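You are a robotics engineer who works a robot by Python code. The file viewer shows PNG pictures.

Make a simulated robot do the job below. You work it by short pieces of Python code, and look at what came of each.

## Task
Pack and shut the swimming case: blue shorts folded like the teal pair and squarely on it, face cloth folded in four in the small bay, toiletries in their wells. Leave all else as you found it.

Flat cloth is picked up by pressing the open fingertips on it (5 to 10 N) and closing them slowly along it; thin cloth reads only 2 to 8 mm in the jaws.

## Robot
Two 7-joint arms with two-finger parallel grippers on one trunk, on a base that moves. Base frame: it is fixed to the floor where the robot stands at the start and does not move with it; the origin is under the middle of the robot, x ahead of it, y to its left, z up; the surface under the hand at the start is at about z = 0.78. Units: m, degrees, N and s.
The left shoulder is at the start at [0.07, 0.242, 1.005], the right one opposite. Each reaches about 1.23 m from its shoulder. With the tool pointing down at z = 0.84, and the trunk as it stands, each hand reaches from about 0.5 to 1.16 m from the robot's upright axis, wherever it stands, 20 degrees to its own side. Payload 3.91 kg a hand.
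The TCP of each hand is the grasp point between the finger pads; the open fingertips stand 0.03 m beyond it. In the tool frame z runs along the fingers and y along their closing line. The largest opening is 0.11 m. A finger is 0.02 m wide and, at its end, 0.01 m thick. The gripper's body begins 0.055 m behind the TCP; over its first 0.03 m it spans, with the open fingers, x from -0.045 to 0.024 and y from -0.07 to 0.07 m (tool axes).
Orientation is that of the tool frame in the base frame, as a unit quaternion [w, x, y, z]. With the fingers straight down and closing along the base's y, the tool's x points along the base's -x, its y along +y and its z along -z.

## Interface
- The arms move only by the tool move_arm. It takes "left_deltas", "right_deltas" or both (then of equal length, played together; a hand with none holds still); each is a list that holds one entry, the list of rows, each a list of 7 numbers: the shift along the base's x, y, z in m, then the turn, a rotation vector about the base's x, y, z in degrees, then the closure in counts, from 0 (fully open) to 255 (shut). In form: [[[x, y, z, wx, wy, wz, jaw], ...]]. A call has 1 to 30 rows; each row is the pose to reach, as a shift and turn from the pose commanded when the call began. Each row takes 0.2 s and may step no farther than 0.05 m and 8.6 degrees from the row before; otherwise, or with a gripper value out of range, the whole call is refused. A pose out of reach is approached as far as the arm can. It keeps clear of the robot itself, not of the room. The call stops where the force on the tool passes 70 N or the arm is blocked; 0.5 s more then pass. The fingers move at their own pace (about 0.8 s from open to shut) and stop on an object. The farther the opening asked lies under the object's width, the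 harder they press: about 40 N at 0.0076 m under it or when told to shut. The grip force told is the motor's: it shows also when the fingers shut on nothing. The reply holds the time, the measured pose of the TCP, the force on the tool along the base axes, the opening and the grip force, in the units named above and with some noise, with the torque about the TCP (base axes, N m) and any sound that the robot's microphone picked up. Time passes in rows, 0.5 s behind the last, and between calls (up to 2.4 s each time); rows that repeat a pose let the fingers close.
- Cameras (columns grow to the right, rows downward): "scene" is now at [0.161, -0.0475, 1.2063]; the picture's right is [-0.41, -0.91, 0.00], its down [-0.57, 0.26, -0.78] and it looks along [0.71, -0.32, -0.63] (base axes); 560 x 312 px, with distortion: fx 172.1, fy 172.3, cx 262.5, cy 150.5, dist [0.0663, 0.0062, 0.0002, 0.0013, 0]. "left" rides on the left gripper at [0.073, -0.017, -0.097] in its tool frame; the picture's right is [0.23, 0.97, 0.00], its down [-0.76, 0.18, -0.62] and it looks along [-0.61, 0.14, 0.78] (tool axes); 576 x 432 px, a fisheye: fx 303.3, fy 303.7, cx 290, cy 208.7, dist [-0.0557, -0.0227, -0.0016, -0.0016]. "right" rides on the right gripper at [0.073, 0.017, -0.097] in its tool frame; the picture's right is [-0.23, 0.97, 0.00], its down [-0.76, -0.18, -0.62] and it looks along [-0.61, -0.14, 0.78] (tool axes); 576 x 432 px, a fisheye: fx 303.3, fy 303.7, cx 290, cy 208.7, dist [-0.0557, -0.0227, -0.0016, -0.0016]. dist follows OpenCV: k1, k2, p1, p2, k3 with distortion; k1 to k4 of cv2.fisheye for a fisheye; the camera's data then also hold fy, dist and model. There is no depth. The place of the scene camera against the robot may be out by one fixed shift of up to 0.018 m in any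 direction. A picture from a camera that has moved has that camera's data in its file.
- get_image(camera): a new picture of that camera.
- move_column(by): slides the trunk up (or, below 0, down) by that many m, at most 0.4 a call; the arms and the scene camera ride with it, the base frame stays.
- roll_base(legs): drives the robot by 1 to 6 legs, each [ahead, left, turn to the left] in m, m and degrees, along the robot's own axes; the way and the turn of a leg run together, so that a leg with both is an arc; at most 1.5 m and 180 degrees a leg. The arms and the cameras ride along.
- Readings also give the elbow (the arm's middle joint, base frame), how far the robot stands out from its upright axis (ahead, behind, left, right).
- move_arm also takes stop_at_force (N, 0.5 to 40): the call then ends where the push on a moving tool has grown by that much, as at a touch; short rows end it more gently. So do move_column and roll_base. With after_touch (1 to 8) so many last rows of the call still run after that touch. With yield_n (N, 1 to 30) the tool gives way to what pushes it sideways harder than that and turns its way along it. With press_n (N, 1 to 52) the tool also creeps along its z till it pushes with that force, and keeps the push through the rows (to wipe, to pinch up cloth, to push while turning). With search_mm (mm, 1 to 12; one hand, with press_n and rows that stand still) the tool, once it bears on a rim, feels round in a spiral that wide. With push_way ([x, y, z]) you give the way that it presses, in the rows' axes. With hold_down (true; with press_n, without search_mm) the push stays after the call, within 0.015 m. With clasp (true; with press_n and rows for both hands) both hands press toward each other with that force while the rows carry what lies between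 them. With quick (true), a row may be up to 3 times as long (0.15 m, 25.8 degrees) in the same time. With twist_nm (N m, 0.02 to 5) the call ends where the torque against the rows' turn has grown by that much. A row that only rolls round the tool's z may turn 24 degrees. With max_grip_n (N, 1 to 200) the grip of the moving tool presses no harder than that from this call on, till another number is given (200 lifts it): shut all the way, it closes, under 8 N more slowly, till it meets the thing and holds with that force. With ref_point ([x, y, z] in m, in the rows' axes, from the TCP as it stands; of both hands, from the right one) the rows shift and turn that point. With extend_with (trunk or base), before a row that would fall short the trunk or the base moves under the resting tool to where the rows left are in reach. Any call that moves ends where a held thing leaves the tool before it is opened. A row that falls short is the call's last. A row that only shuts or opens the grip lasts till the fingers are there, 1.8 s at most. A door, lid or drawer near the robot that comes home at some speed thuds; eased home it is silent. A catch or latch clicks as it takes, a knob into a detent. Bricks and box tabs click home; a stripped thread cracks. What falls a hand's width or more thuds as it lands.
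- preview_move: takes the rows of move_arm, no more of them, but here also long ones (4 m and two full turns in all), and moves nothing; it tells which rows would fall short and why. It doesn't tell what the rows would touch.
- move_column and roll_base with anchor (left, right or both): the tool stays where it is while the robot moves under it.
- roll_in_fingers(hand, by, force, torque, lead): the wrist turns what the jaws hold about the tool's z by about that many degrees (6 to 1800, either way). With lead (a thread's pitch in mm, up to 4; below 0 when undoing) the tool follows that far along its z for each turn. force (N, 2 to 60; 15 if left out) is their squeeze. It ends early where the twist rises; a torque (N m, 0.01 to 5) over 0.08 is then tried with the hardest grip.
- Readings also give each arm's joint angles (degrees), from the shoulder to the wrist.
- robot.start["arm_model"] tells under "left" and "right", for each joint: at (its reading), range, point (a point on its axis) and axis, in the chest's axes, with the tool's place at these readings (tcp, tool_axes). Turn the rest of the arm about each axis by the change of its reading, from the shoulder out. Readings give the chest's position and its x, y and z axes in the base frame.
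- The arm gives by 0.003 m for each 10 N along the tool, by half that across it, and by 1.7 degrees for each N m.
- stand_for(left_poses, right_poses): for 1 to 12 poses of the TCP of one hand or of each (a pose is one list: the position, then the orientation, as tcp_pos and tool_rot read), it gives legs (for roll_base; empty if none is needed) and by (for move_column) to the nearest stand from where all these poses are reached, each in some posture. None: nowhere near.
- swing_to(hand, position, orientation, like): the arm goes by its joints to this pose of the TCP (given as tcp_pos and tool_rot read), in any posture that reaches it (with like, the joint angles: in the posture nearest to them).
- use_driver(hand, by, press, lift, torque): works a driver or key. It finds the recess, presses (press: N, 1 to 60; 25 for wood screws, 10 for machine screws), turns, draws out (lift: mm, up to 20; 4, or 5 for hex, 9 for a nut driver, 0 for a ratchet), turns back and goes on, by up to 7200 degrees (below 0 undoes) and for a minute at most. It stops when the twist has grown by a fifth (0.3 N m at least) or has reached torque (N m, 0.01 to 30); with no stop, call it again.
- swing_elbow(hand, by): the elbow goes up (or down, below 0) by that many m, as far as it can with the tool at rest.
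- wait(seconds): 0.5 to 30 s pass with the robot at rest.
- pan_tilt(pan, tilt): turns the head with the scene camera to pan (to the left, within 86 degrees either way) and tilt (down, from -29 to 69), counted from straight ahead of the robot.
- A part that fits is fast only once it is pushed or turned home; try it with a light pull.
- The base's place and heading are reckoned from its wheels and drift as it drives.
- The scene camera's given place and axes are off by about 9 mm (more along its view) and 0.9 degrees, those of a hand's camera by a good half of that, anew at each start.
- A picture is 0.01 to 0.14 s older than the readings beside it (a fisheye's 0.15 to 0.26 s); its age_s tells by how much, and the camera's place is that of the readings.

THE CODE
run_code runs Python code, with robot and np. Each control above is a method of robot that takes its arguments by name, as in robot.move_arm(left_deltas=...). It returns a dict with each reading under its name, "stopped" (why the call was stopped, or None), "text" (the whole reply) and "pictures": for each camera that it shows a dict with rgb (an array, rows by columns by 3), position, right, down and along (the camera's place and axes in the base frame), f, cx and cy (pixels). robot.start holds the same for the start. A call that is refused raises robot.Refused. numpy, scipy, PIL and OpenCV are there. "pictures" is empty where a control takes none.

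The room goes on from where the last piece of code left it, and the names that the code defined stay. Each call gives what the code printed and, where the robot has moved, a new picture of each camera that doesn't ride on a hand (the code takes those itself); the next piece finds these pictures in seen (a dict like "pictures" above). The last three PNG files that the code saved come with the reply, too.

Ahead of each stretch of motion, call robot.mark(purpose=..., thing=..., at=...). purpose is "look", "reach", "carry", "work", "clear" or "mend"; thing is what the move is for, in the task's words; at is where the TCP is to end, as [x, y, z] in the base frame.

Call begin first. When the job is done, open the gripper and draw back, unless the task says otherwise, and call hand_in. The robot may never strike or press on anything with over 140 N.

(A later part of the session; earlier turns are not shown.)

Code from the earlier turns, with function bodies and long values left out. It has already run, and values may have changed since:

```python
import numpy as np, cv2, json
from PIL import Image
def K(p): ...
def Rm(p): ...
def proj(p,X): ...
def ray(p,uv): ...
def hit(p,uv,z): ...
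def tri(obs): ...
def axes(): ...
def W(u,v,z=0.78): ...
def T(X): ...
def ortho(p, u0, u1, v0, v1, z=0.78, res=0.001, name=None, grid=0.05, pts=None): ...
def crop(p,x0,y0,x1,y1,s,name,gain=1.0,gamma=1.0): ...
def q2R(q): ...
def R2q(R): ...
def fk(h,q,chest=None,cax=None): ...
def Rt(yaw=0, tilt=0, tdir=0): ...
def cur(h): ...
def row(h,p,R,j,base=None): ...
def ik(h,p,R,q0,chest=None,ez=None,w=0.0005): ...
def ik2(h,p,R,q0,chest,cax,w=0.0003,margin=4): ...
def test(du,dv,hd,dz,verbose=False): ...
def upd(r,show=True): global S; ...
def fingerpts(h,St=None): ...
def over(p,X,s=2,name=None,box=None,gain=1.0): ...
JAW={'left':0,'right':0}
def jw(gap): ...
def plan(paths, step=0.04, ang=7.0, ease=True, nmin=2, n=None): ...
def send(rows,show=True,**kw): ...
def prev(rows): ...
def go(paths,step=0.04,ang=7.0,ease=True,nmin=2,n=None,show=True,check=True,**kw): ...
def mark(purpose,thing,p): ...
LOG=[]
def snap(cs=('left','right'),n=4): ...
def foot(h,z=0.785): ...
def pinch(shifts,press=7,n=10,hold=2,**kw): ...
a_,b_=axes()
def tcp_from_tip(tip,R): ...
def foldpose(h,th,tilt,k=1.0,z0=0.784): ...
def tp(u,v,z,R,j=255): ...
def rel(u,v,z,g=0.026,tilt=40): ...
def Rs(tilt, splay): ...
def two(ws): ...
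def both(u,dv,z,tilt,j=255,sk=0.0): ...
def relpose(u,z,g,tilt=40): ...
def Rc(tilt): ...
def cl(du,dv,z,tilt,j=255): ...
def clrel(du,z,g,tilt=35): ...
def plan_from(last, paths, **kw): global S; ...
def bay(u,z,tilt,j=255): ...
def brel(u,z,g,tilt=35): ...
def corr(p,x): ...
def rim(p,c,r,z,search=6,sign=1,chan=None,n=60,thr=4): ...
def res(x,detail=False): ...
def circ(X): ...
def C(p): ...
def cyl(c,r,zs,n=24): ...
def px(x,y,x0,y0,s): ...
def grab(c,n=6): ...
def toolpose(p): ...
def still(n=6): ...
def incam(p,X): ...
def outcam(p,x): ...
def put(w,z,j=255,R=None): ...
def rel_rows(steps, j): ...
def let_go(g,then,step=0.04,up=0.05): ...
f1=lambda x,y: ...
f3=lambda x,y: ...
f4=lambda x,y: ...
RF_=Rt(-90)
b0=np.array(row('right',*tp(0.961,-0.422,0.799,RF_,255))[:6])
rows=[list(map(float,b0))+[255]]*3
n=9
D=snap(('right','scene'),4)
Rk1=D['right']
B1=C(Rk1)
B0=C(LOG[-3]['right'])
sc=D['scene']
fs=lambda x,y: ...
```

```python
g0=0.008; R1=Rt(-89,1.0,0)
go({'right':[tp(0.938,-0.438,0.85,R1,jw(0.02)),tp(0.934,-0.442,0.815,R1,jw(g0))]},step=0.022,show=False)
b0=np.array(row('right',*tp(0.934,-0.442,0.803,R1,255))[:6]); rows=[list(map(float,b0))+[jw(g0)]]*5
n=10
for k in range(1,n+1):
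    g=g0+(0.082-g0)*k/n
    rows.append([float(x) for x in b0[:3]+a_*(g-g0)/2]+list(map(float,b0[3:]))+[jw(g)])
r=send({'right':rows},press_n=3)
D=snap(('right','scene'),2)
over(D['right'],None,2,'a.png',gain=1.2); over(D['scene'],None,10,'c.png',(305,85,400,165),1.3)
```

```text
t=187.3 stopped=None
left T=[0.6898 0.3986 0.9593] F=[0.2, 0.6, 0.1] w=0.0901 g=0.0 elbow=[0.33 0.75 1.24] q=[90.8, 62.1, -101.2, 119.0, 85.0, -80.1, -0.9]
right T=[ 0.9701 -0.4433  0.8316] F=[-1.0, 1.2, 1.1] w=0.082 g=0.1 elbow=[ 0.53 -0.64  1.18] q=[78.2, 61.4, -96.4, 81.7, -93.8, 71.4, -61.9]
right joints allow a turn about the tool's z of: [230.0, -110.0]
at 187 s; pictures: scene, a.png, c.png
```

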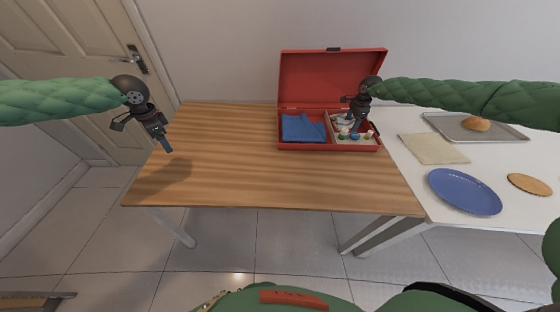

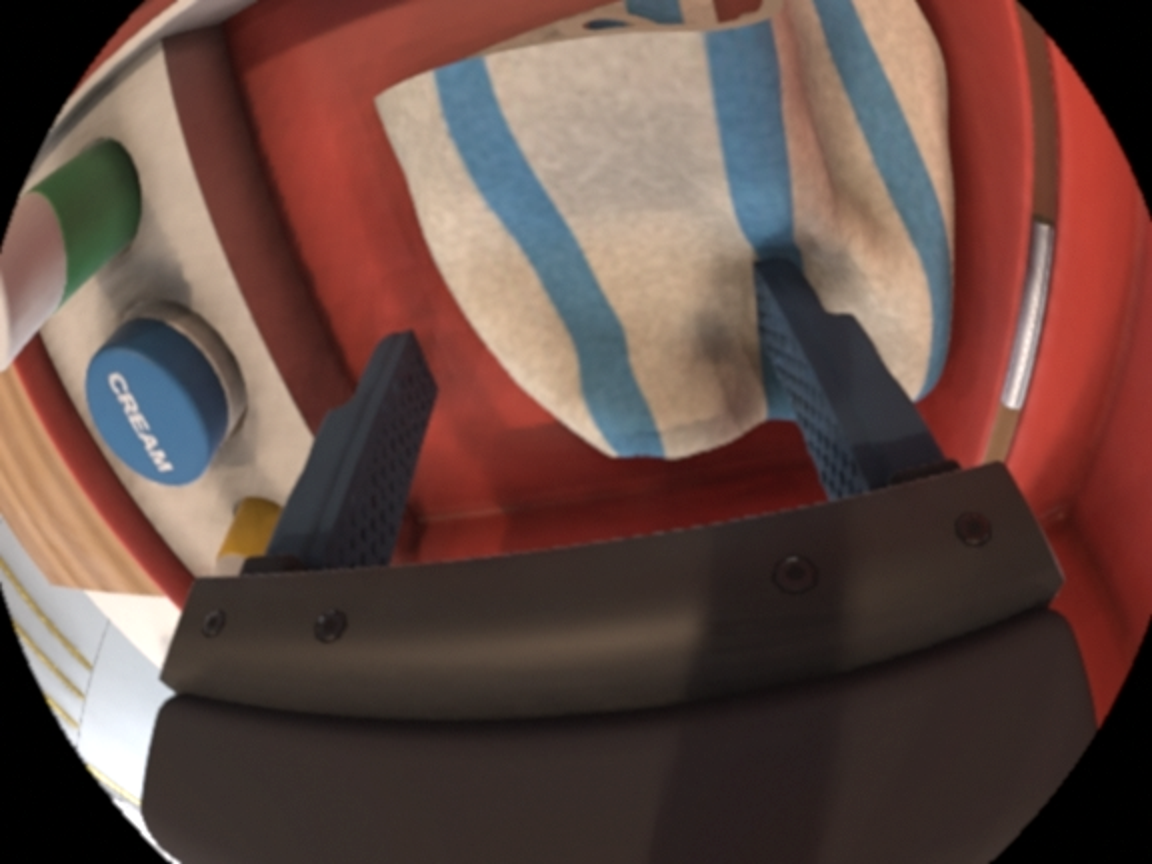

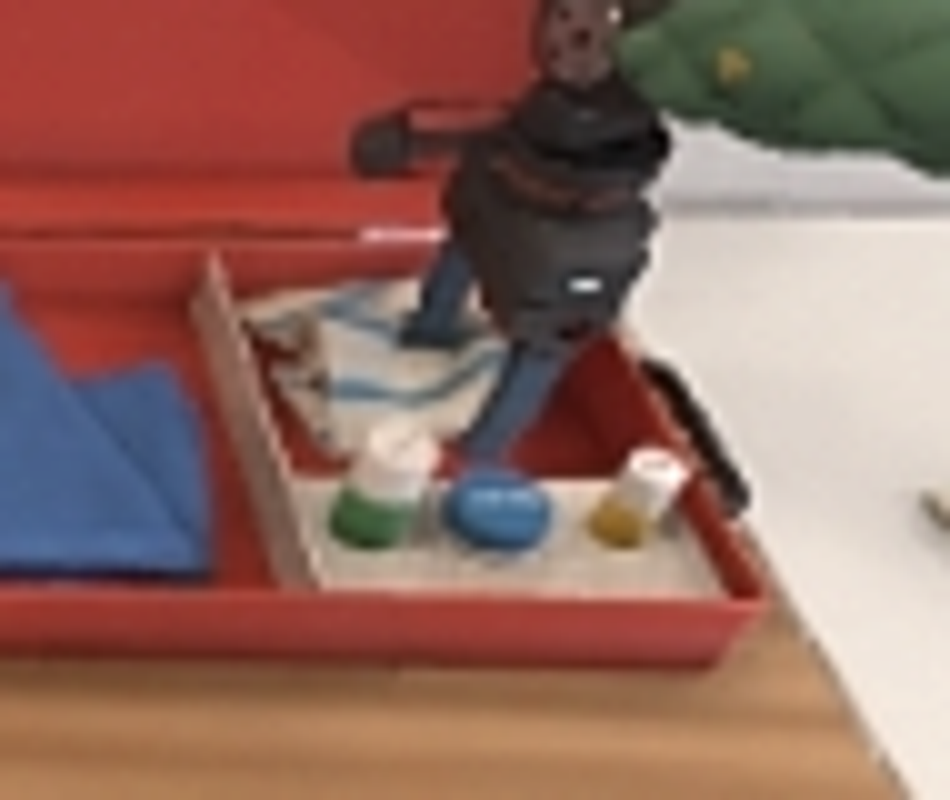

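```python
p0,R0_=cur('right'); far0=T(p0)[0]+0.041; print(far0)
rows=[[0,0,0,0,0,0,JAW['right']]]*2; n=10; gE=0.044; farE=0.953
for k in range(1,n+1):
    f=k/n; g=0.082+(gE-0.082)*f; far=far0+(farE-far0)*f
    rows.append([float(x) for x in a_*((far-g/2)-T(p0)[0])]+[0,0,0,jw(g)])
r=send({'right':rows},press_n=3)
D=snap(('right','scene'),2)
over(D['right'],None,2,'a.png',gain=1.2); over(D['scene'],None,10,'c.png',(305,85,400,165),1.3)
```

```text
1.0110576846890142
t=190.1 stopped=None
left T=[0.6897 0.3986 0.9593] F=[0.8, 0.0, 1.1] w=0.0901 g=0.0 elbow=[0.33 0.75 1.24] q=[90.8, 62.1, -101.2, 119.0, 85.0, -80.1, -0.9]
right T=[ 0.9318 -0.441   0.8288] F=[2.4, -0.5, 2.1] w=0.0446 g=0.9 elbow=[ 0.5  -0.66  1.18] q=[77.5, 64.9, -96.5, 88.1, -95.7, 70.7, -58.6]
right joints allow a turn about the tool's z of: [230.0, -110.0]
at 190 s; pictures: scene, a.png, c.png
```

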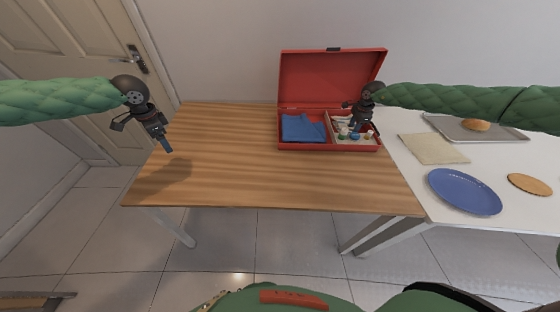

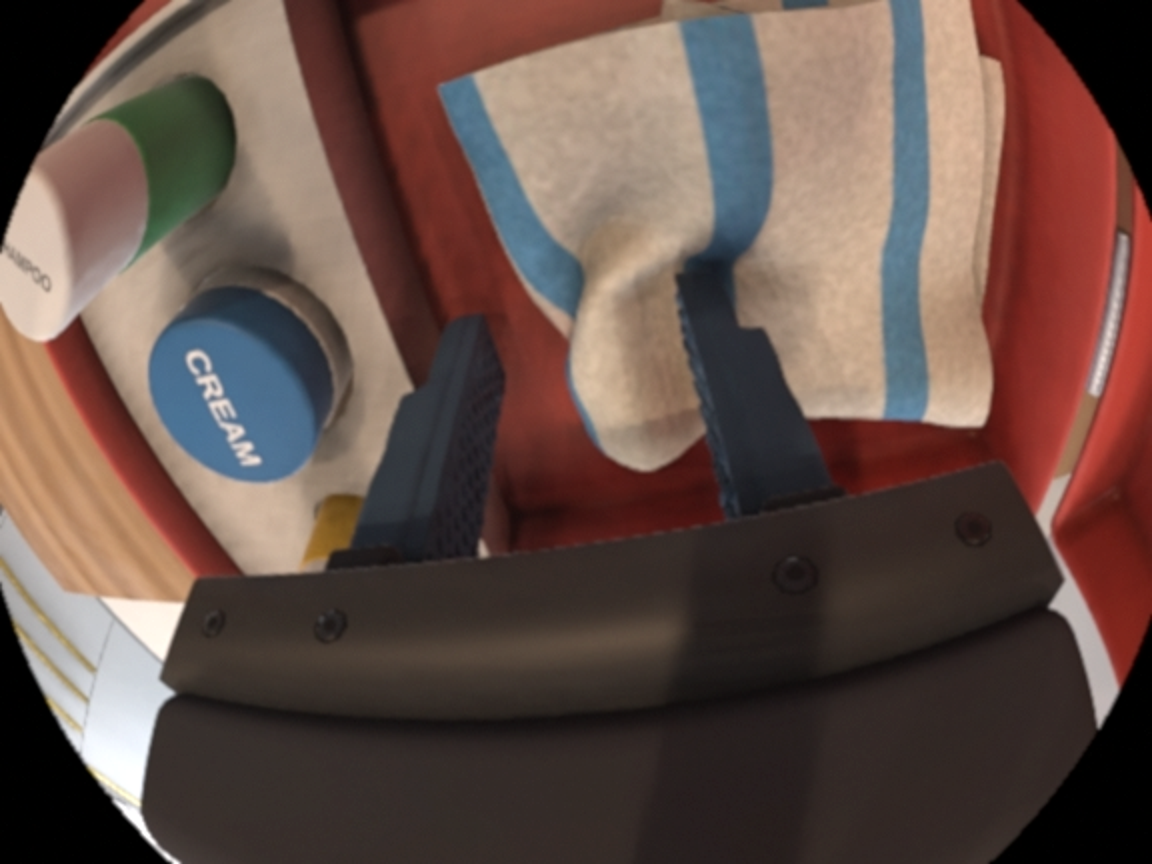

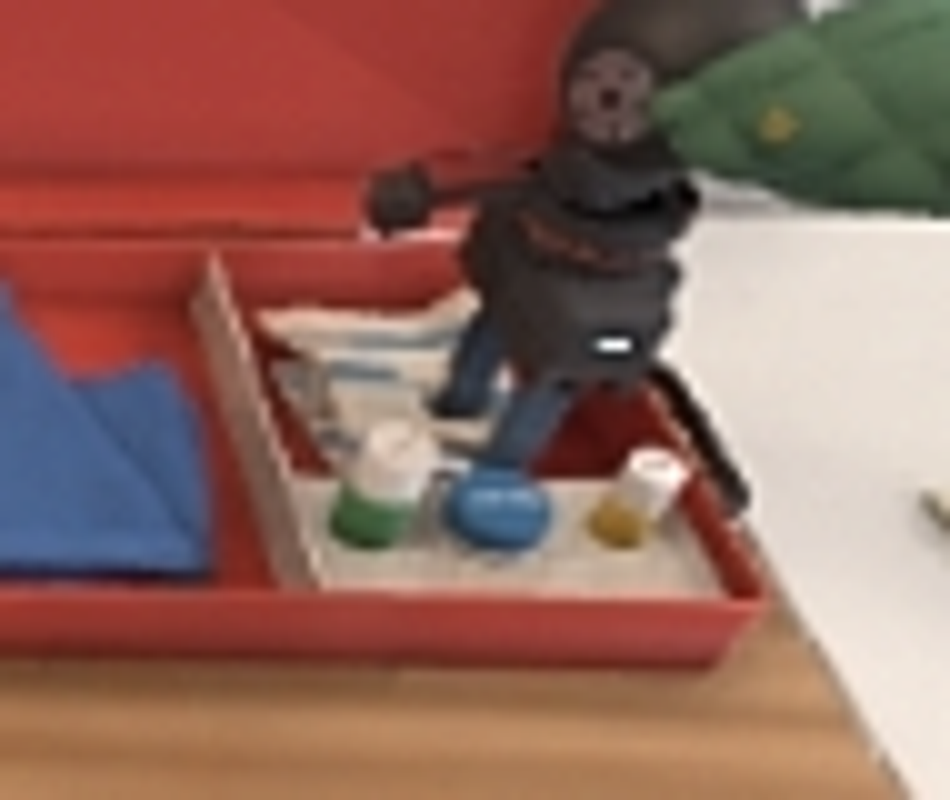

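```python
R0=cur('right')[1]
tgt=tp(0.95,-0.415,0.895,Rt(-90),jw(0.05))
mark('clear','face cloth',tgt[0])
p0=T(cur('right')[0])
r=go({'right':[(W(p0[0],p0[1],p0[2]+0.03),R0,JAW['right']),tgt]},step=0.03)
d=snap(('right','scene'),6)
pr=C(d['right'])
over(pr,None,2,'r1.png')
over(d['scene'],None,10,'s1.png',box=(305,85,400,165))
ortho(pr,0.86,1.10,-0.55,-0.30,z=0.80,res=0.0003,name='o1.png',grid=0.02)
```

```text
t=191.7 stopped=None
left T=[0.6898 0.3984 0.9594] F=[0.3, -0.3, 0.5] w=0.0901 g=0.1 elbow=[0.33 0.75 1.24] q=[90.6, 62.1, -101.3, 118.9, 84.8, -80.0, -0.9]
right T=[ 0.9498 -0.4153  0.9237] F=[0.2, -0.3, -0.1] w=0.0502 g=0.1 elbow=[ 0.51 -0.66  1.21] q=[83.0, 64.1, -93.8, 89.4, -93.2, 79.4, -56.5]
right joints allow a turn about the tool's z of: [230.0, -110.0]
at 192 s; pictures: scene, r1.png, s1.png, o1.png
```

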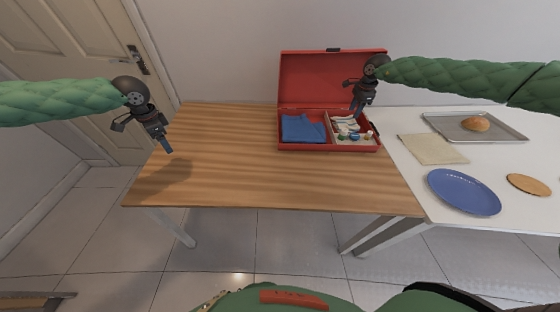

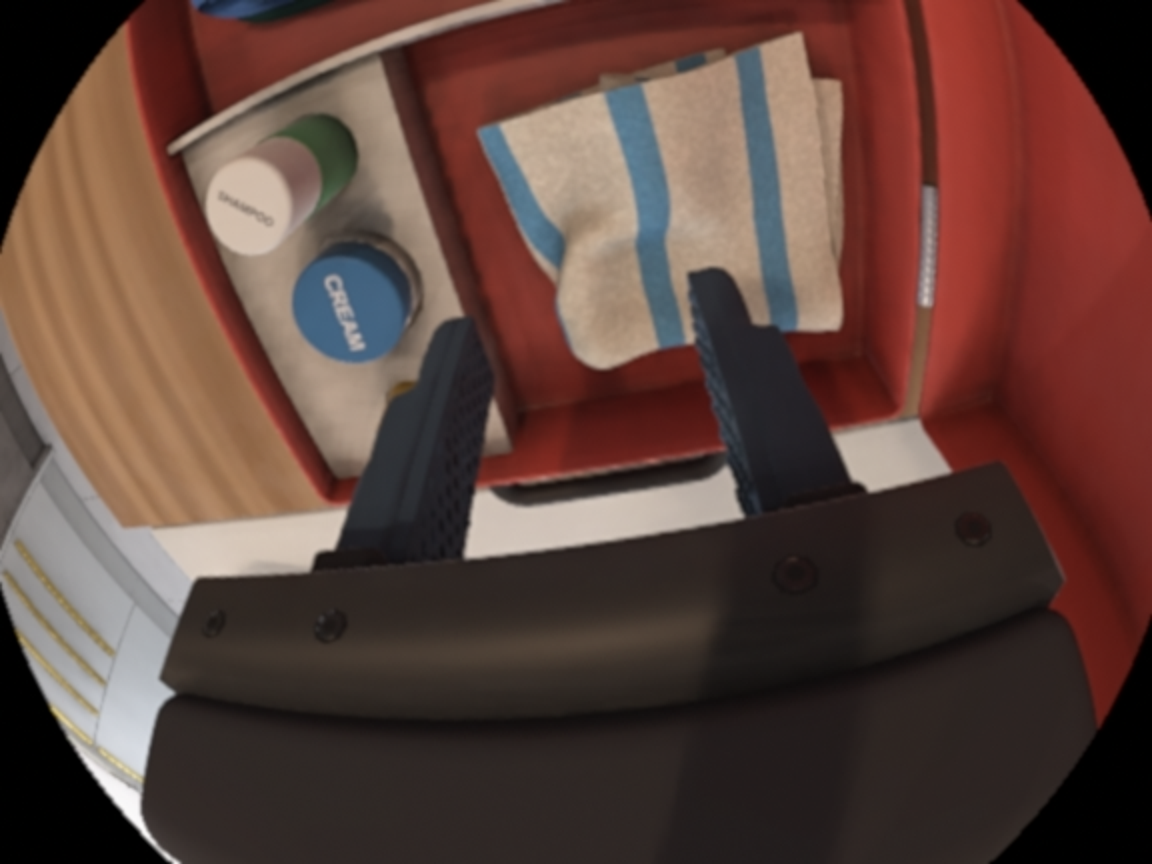

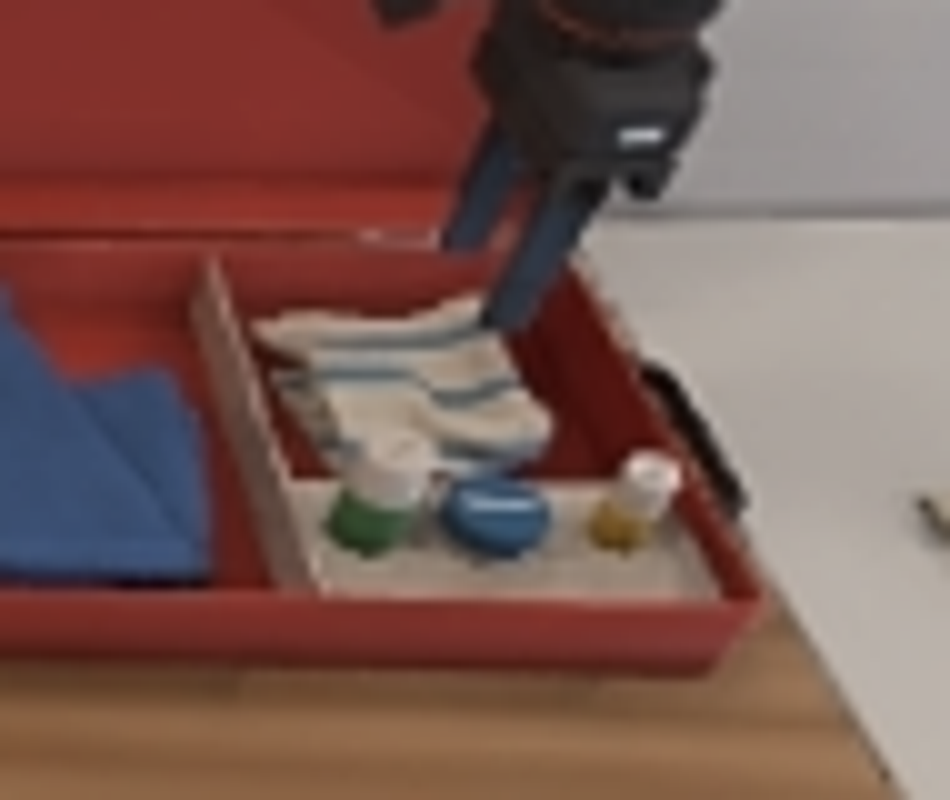

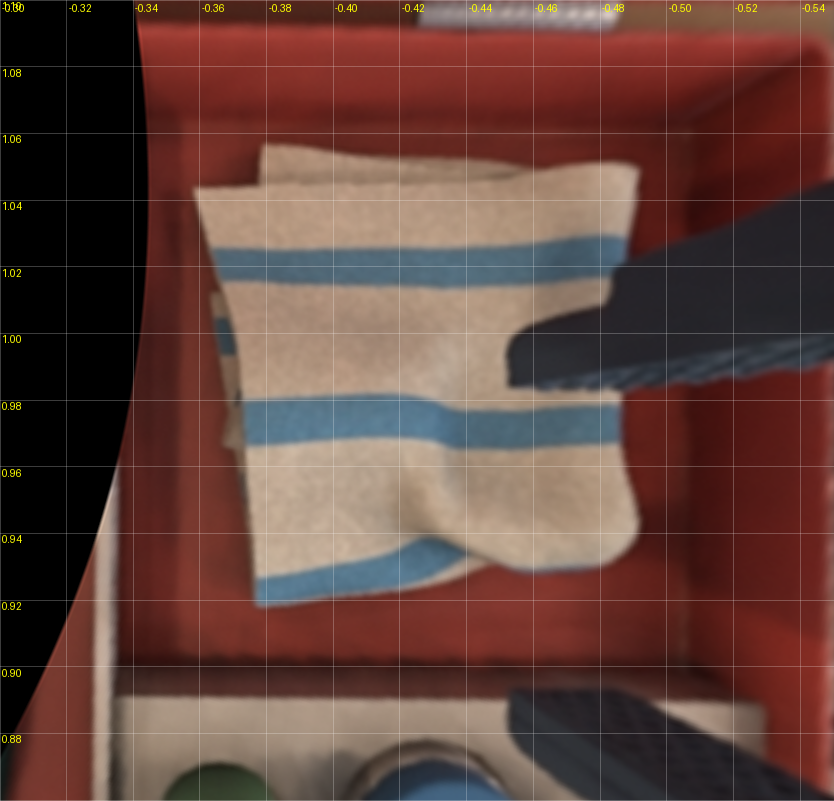

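```python
d=snap(('right','scene'),16)
pr=C(d['right'])
over(pr,None,6,'r1.png',box=(230,5,430,195),gain=1.2)
over(pr,None,12,'r2.png',box=(285,8,430,70),gain=1.3)
over(d['scene'],None,18,'s1.png',box=(322,105,372,140))
print(T(pr['position']))
```

```text
[ 0.9662 -0.3451  1.0201]
at 192 s; pictures: r1.png, r2.png, s1.png
```

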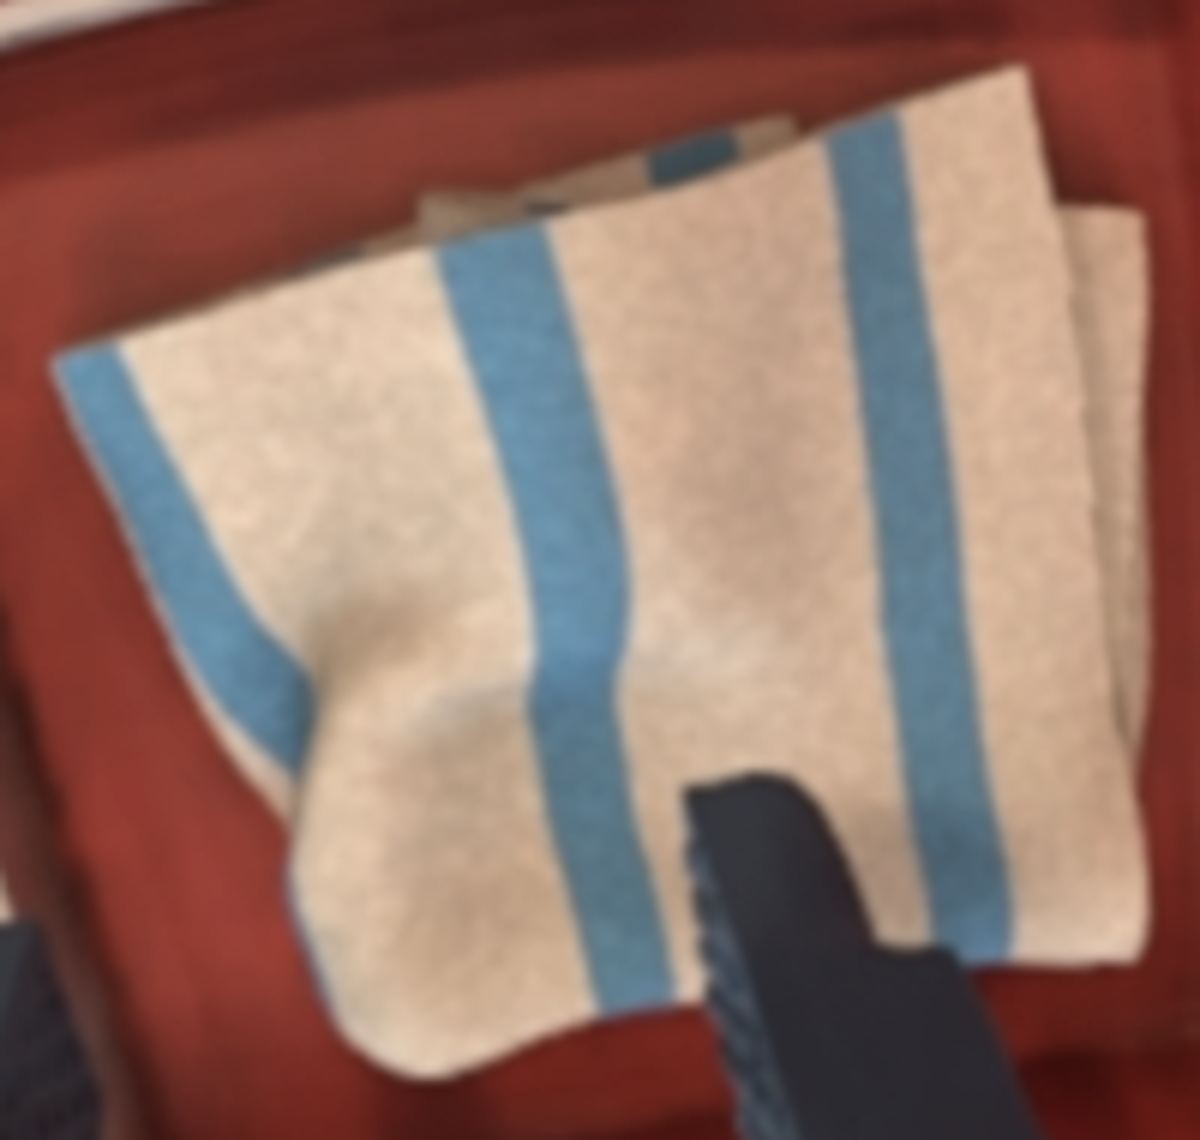

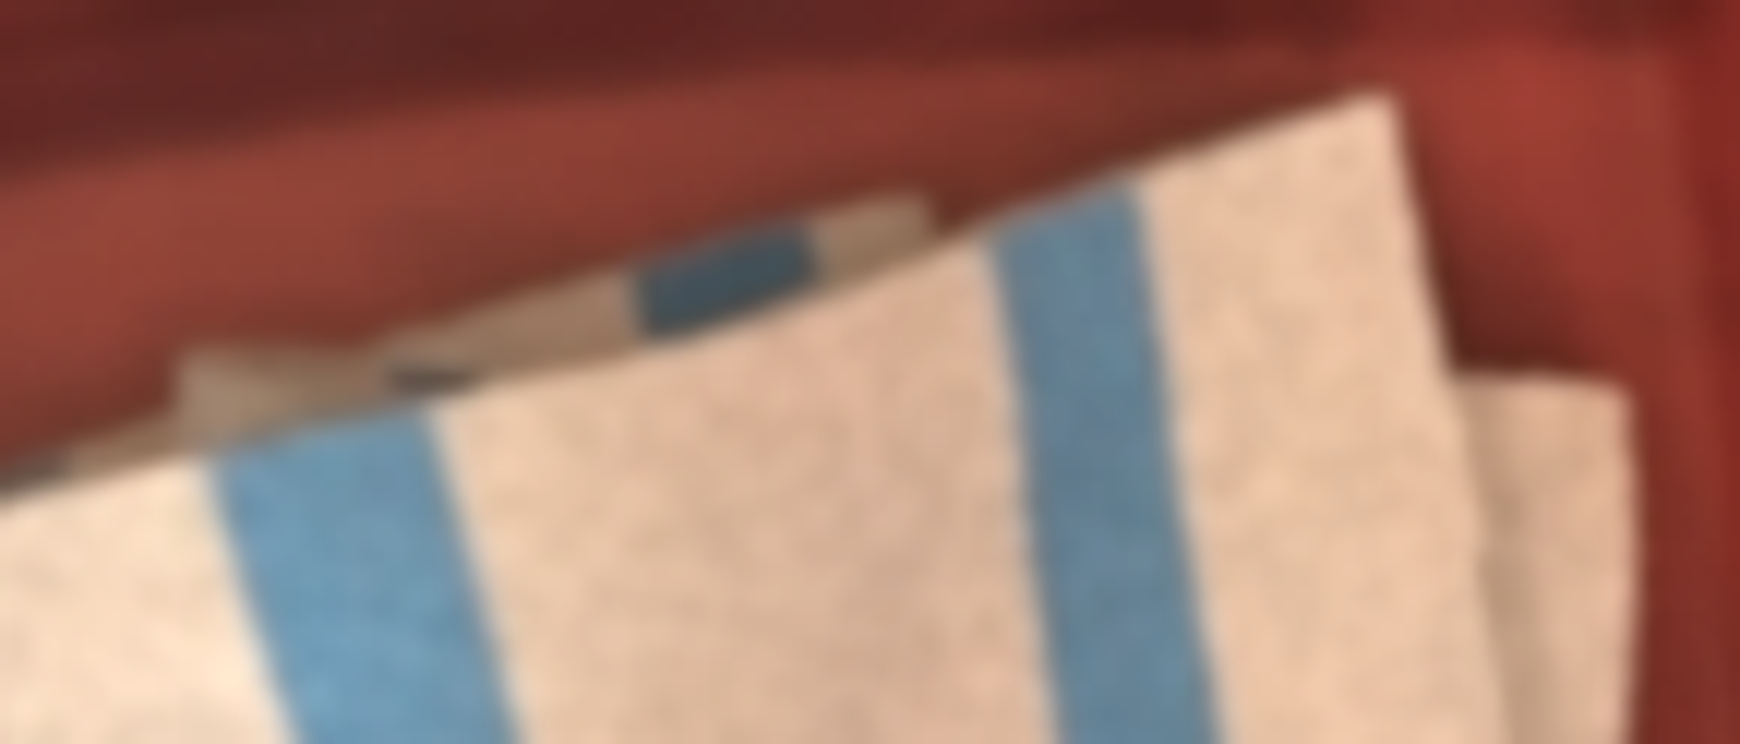

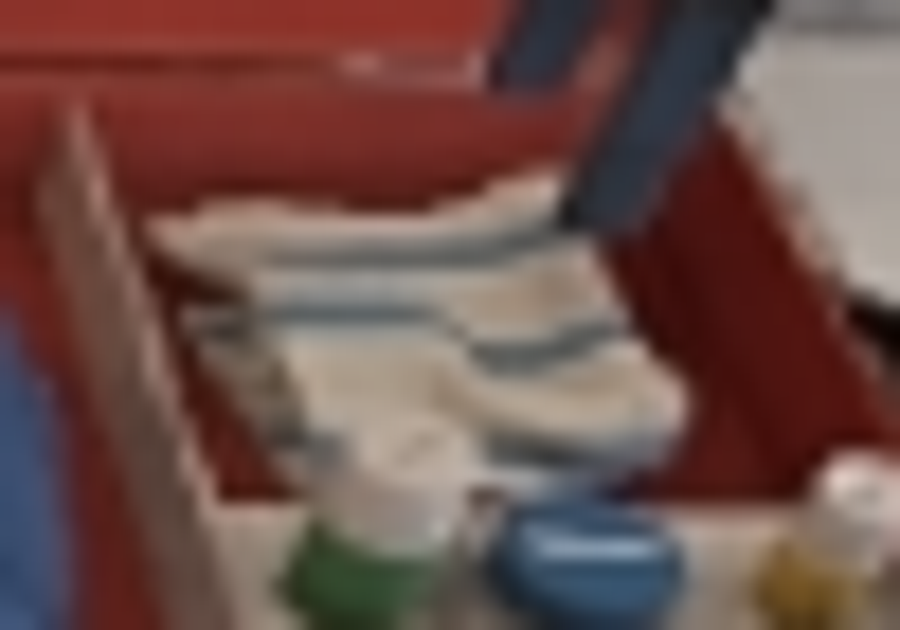

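```python
prA=pr
tgt=tp(0.965,-0.305,0.895,Rt(-90),jw(0.10))
mark('look','face cloth',tgt[0])
r=go({'right':[tgt]},step=0.035)
d=snap(('right','scene'),12)
prB=C(d['right'])
over(prB,None,2,'r1.png')
print(T(prB['position']))
pp=proj(prB,np.array([W(0.92,-0.36,0.8),W(1.05,-0.36,0.8),W(0.92,-0.49,0.8),W(1.05,-0.49,0.8)]))
print(pp)
x0,y0=pp.min(0).astype(int)-20;x1,y1=pp.max(0).astype(int)+20
over(prB,None,8,'r2.png',box=(x0,y0,x1,y1),gain=1.3); print(x0,y0)
over(d['scene'],None,18,'s1.png',box=(322,105,372,140))
```

```text
t=193.7 stopped=None
left T=[0.69   0.3994 0.959 ] F=[0.3, 0.6, 0.6] w=0.0901 g=0.1 elbow=[0.33 0.75 1.24] q=[90.6, 62.1, -101.3, 119.0, 84.8, -80.0, -0.9]
right T=[ 0.9659 -0.3064  0.9233] F=[1.0, 1.1, 0.3] w=0.0997 g=0.0 elbow=[ 0.57 -0.61  1.21] q=[83.4, 56.3, -93.9, 89.9, -94.0, 80.4, -48.1]
right joints allow a turn about the tool's z of: [220.0, -120.0]
[ 0.9834 -0.236   1.02  ]
[[252.4587 169.8021]
 [402.22   143.9602]
 [286.8328 267.3244]
 [400.9727 248.7192]]
232 123
at 194 s; pictures: scene, r1.png, r2.png, s1.png
```

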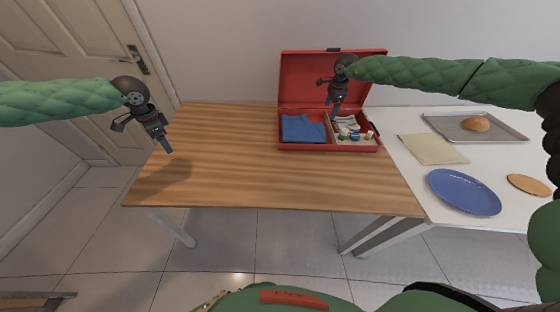

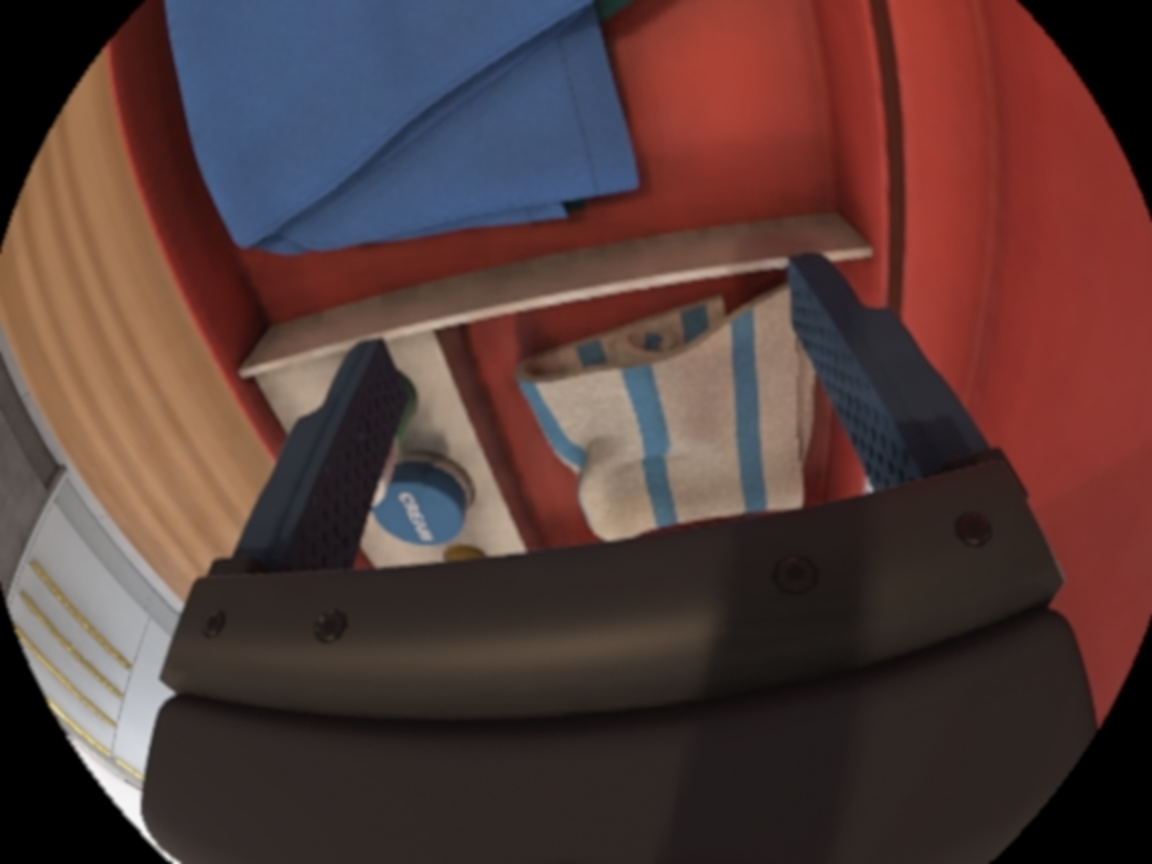

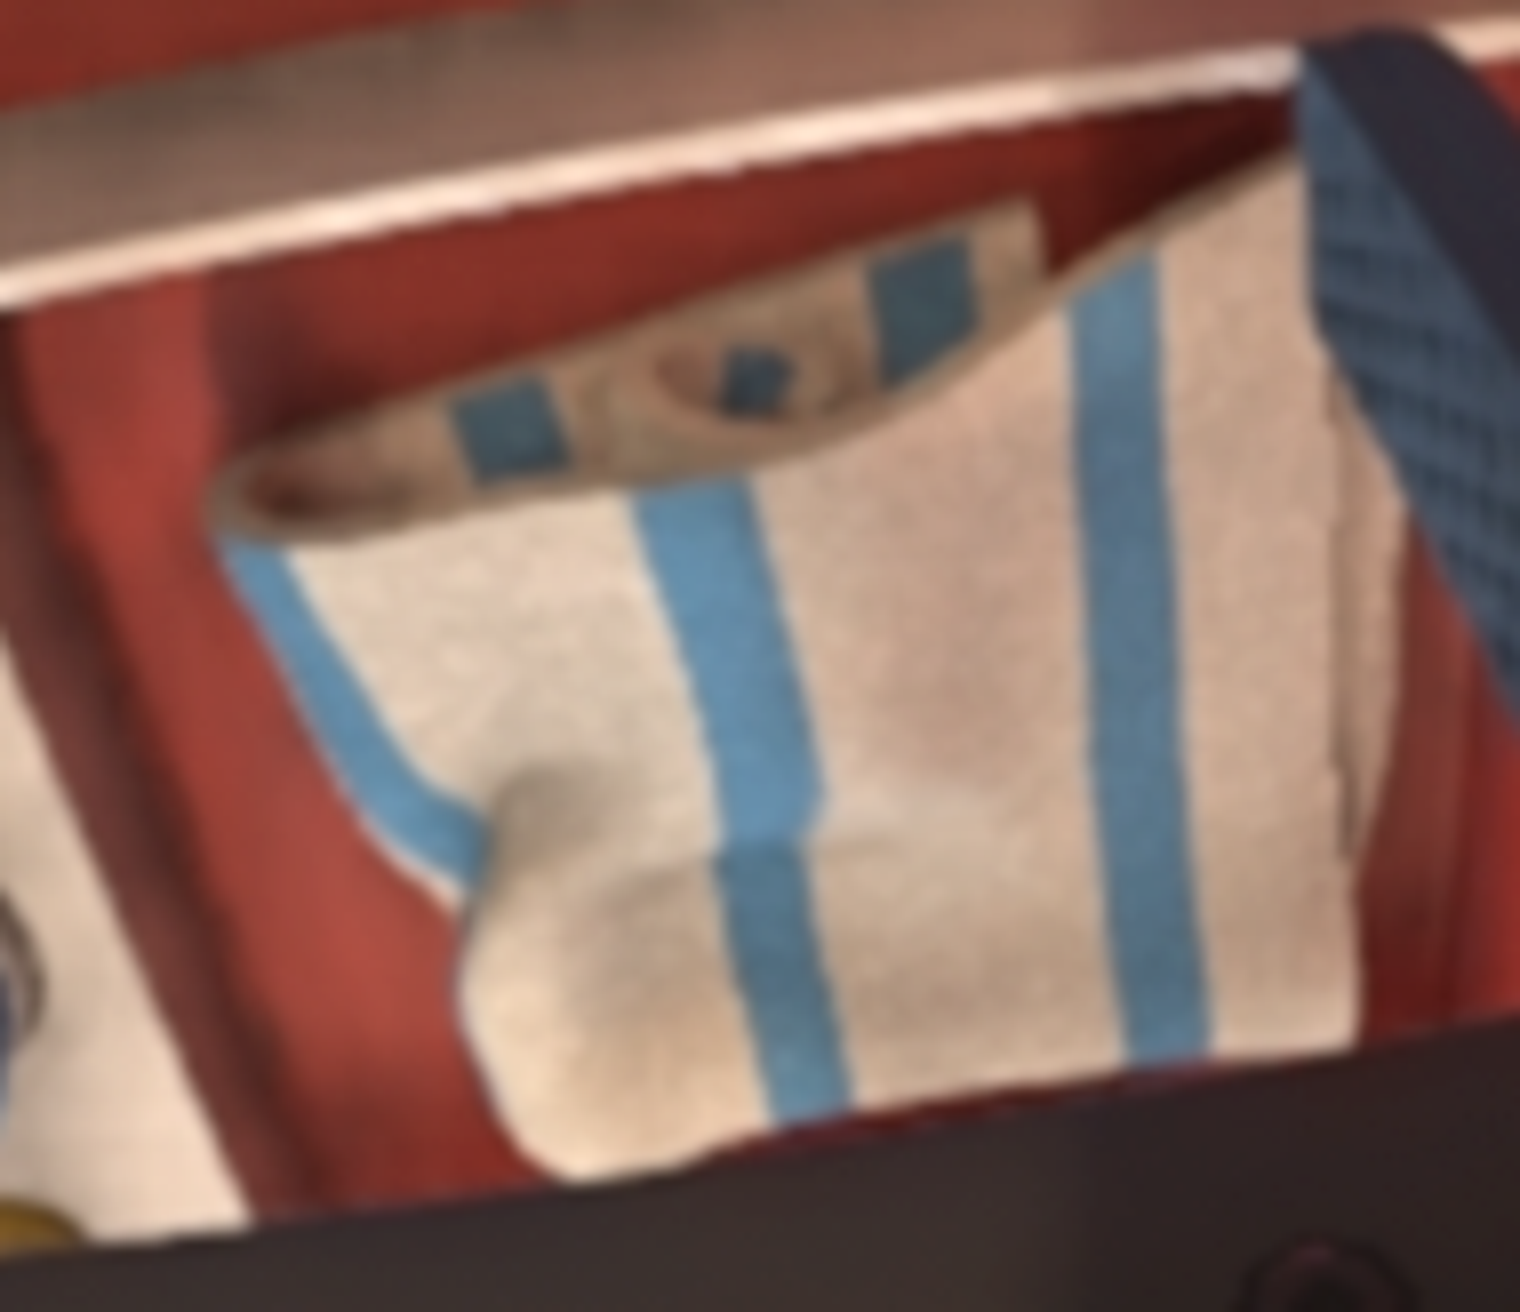

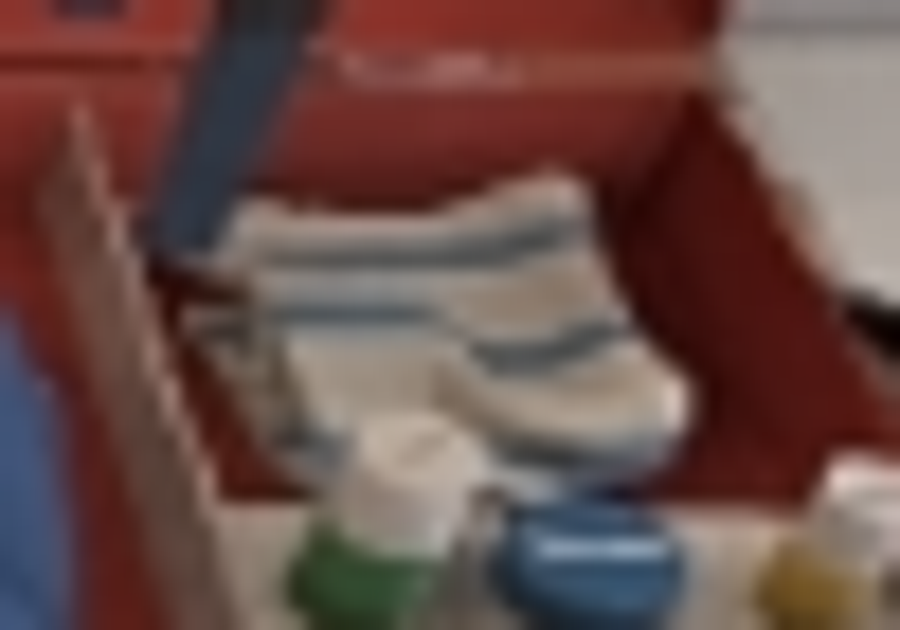

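```python
from scipy.ndimage import gaussian_filter, uniform_filter
def oimg(p,z,u0=0.90,u1=1.07,v0=-0.51,v1=-0.345,res=0.0005):
    return np.asarray(ortho(p,u0,u1,v0,v1,z=z,res=res,grid=None)).astype(np.float32).mean(2)
zs=np.arange(0.783,0.835,0.001); sc=[]
for z in zs:
    A=np.log(oimg(prA,z)+5);B=np.log(oimg(prB,z)+5)
    A=gaussian_filter(A,1.5)-gaussian_filter(A,5);B=gaussian_filter(B,1.5)-gaussian_filter(B,5)
    A=np.clip(A,-0.012,0.012);B=np.clip(B,-0.012,0.012)
    sc.append(gaussian_filter(A*B,9)/np.sqrt(gaussian_filter(A*A,9)*gaussian_filter(B*B,9)+1e-12))
sc=np.array(sc); Z=zs[sc.argmax(0)]; Q=sc.max(0)
print('      ',' '.join('%6.3f'%v for v in np.arange(-0.37,-0.495,-0.015)))
for u in np.arange(1.05,0.915,-0.01):
    print('%.2f  '%u,' '.join('%3.0f/%2.0f'%((Z[int((1.07-u)/0.0005),int((-0.345-v)/0.0005)]-0.785)*1000,Q[int((1.07-u)/0.0005),int((-0.345-v)/0.0005)]*99) for v in np.arange(-0.37,-0.495,-0.015)))
col=cv2.applyColorMap(np.clip((Z-0.783)/0.05*255,0,255).astype(np.uint8),cv2.COLORMAP_JET)[...,::-1]
Image.fromarray(col).resize((660,680)).save('z.png')
# lid section overlay
def lidpts(v,ang=10,dep=0.03):
    a=np.radians(ang); e=np.array([np.sin(a),np.cos(a)]); n=np.array([np.cos(a),-np.sin(a)])
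    out=[]
    for s_,t_ in [(0,0),(0,dep/2),(0,dep),(0.03,dep),(0.06,dep),(0.03,0),(0.06,0)]:
        q=np.array([1.075,0.839])+s_*e+t_*n; out.append(W(q[0],v,q[1]))
    return out
over(prA,np.array(lidpts(-0.515)+lidpts(-0.42)),2,'r1.png',gain=1.4)
```

```text
       -0.370 -0.385 -0.400 -0.415 -0.430 -0.445 -0.460 -0.475 -0.490
1.05    28/47  40/39  23/63  13/85   8/85  11/74  22/83  22/86  10/56
1.04    17/81  17/62  19/75  18/87  18/83  20/72  26/88  28/92  28/68
1.03    17/89  17/88  18/91  19/93  18/90  21/89  24/88  29/93  28/35
1.02    19/78  17/93  15/94  19/96  18/92  19/93  22/92  29/73  44/41
1.01    27/69  27/84  24/82  22/88  20/86  20/85  11/69  35/68  -2/26
1.00    28/61  30/59  27/67  26/70  23/68  22/47   3/36   9/48   0/16
0.99    35/51  35/66  34/80  30/61  24/66  24/38  48/21  10/47  -1/48
0.98    37/54  35/89  33/93  30/89  25/77  21/78  12/74  14/71  44/28
0.97     7/24  31/82  29/88  26/88  28/81  20/85  20/91  29/80  26/35
0.96    35/67  31/83  29/66  30/74  28/76  24/72  24/73  31/87  28/39
0.95    33/81  31/78  28/61  23/70  30/77  27/65  33/76  31/82  29/46
0.94    32/80  31/75  28/79  22/73  33/53  28/88  31/83  30/84  27/48
0.93     2/74  26/75  23/85  21/76  12/44  27/78  20/88  18/86  -2/41
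0.92     6/56  14/63  15/79  14/77  11/85   9/85  12/84  16/58  26/35
at 194 s; pictures: z.png, r1.png
```

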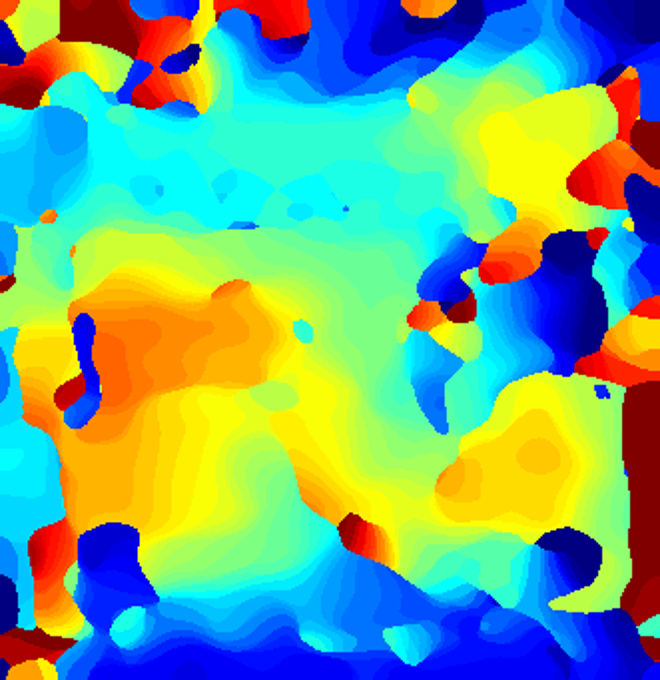

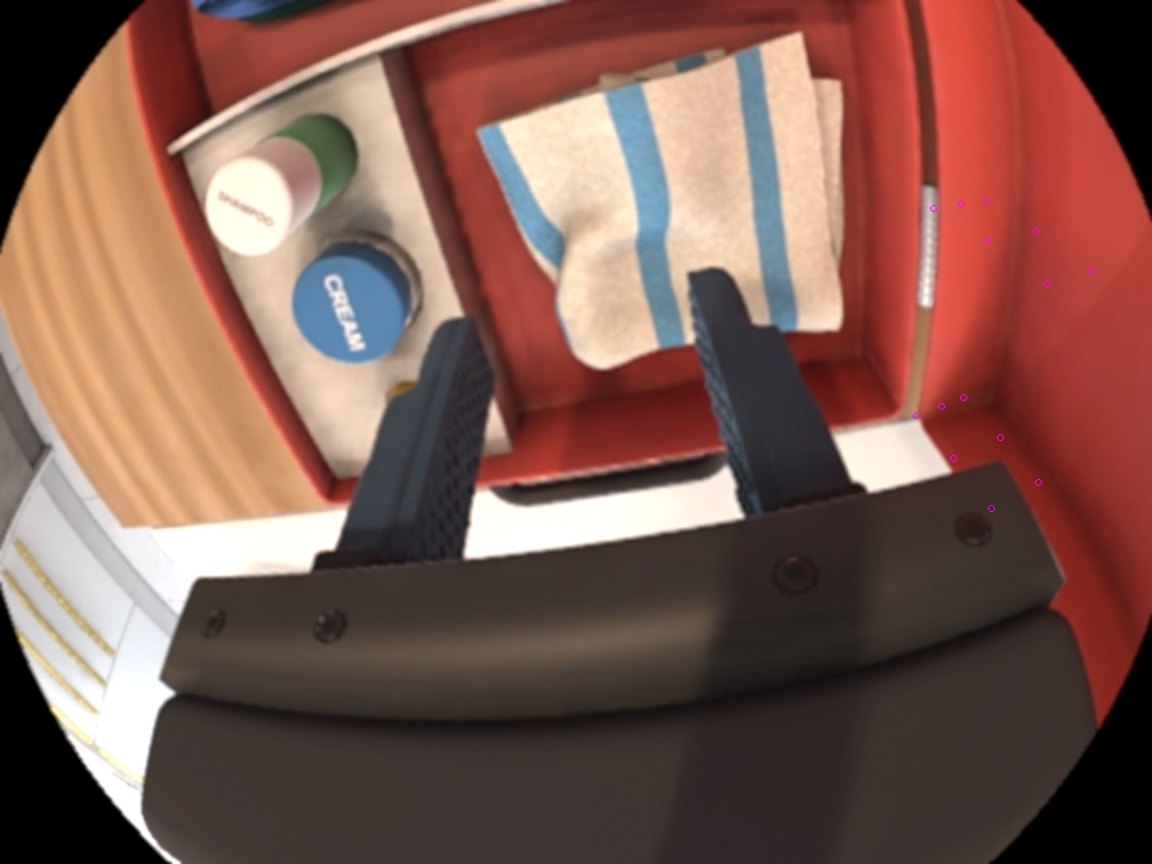

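```python
Rp=Rt(-90,5,180)
jp=jw(0.040)
fin=tp(1.010,-0.433,0.792,Rp,jp)
mark('mend','face cloth',fin[0])
r=go({'right':[tp(1.000,-0.41,0.875,Rt(-90,3,180),jw(0.05)),tp(1.010,-0.433,0.822,Rp,jp)]},step=0.035)
d=snap(('right',),6); p1=C(d['right'])
over(p1,None,2,'r1.png',gain=1.2)
print(foot('right'))
```

```text
t=196.0 stopped=None
left T=[0.6901 0.3989 0.9591] F=[-0.6, -0.4, -1.1] w=0.0901 g=0.0 elbow=[0.33 0.75 1.24] q=[90.8, 62.2, -101.2, 119.1, 84.9, -80.1, -0.9]
right T=[ 1.0116 -0.4314  0.8519] F=[-0.1, -0.2, 0.1] w=0.0403 g=0.0 elbow=[ 0.56 -0.61  1.18] q=[79.3, 55.7, -94.7, 72.5, -89.8, 78.8, -64.7]
right joints allow a turn about the tool's z of: [230.0, -100.0]
[[ 0.9892 -0.4212  0.8236]
 [ 0.9891 -0.4412  0.8236]
 [ 0.9793 -0.4211  0.8244]
 [ 1.0294 -0.4215  0.8204]
 [ 1.0293 -0.4415  0.8204]
 [ 1.0394 -0.4216  0.8196]]
at 196 s; pictures: scene, r1.png
```

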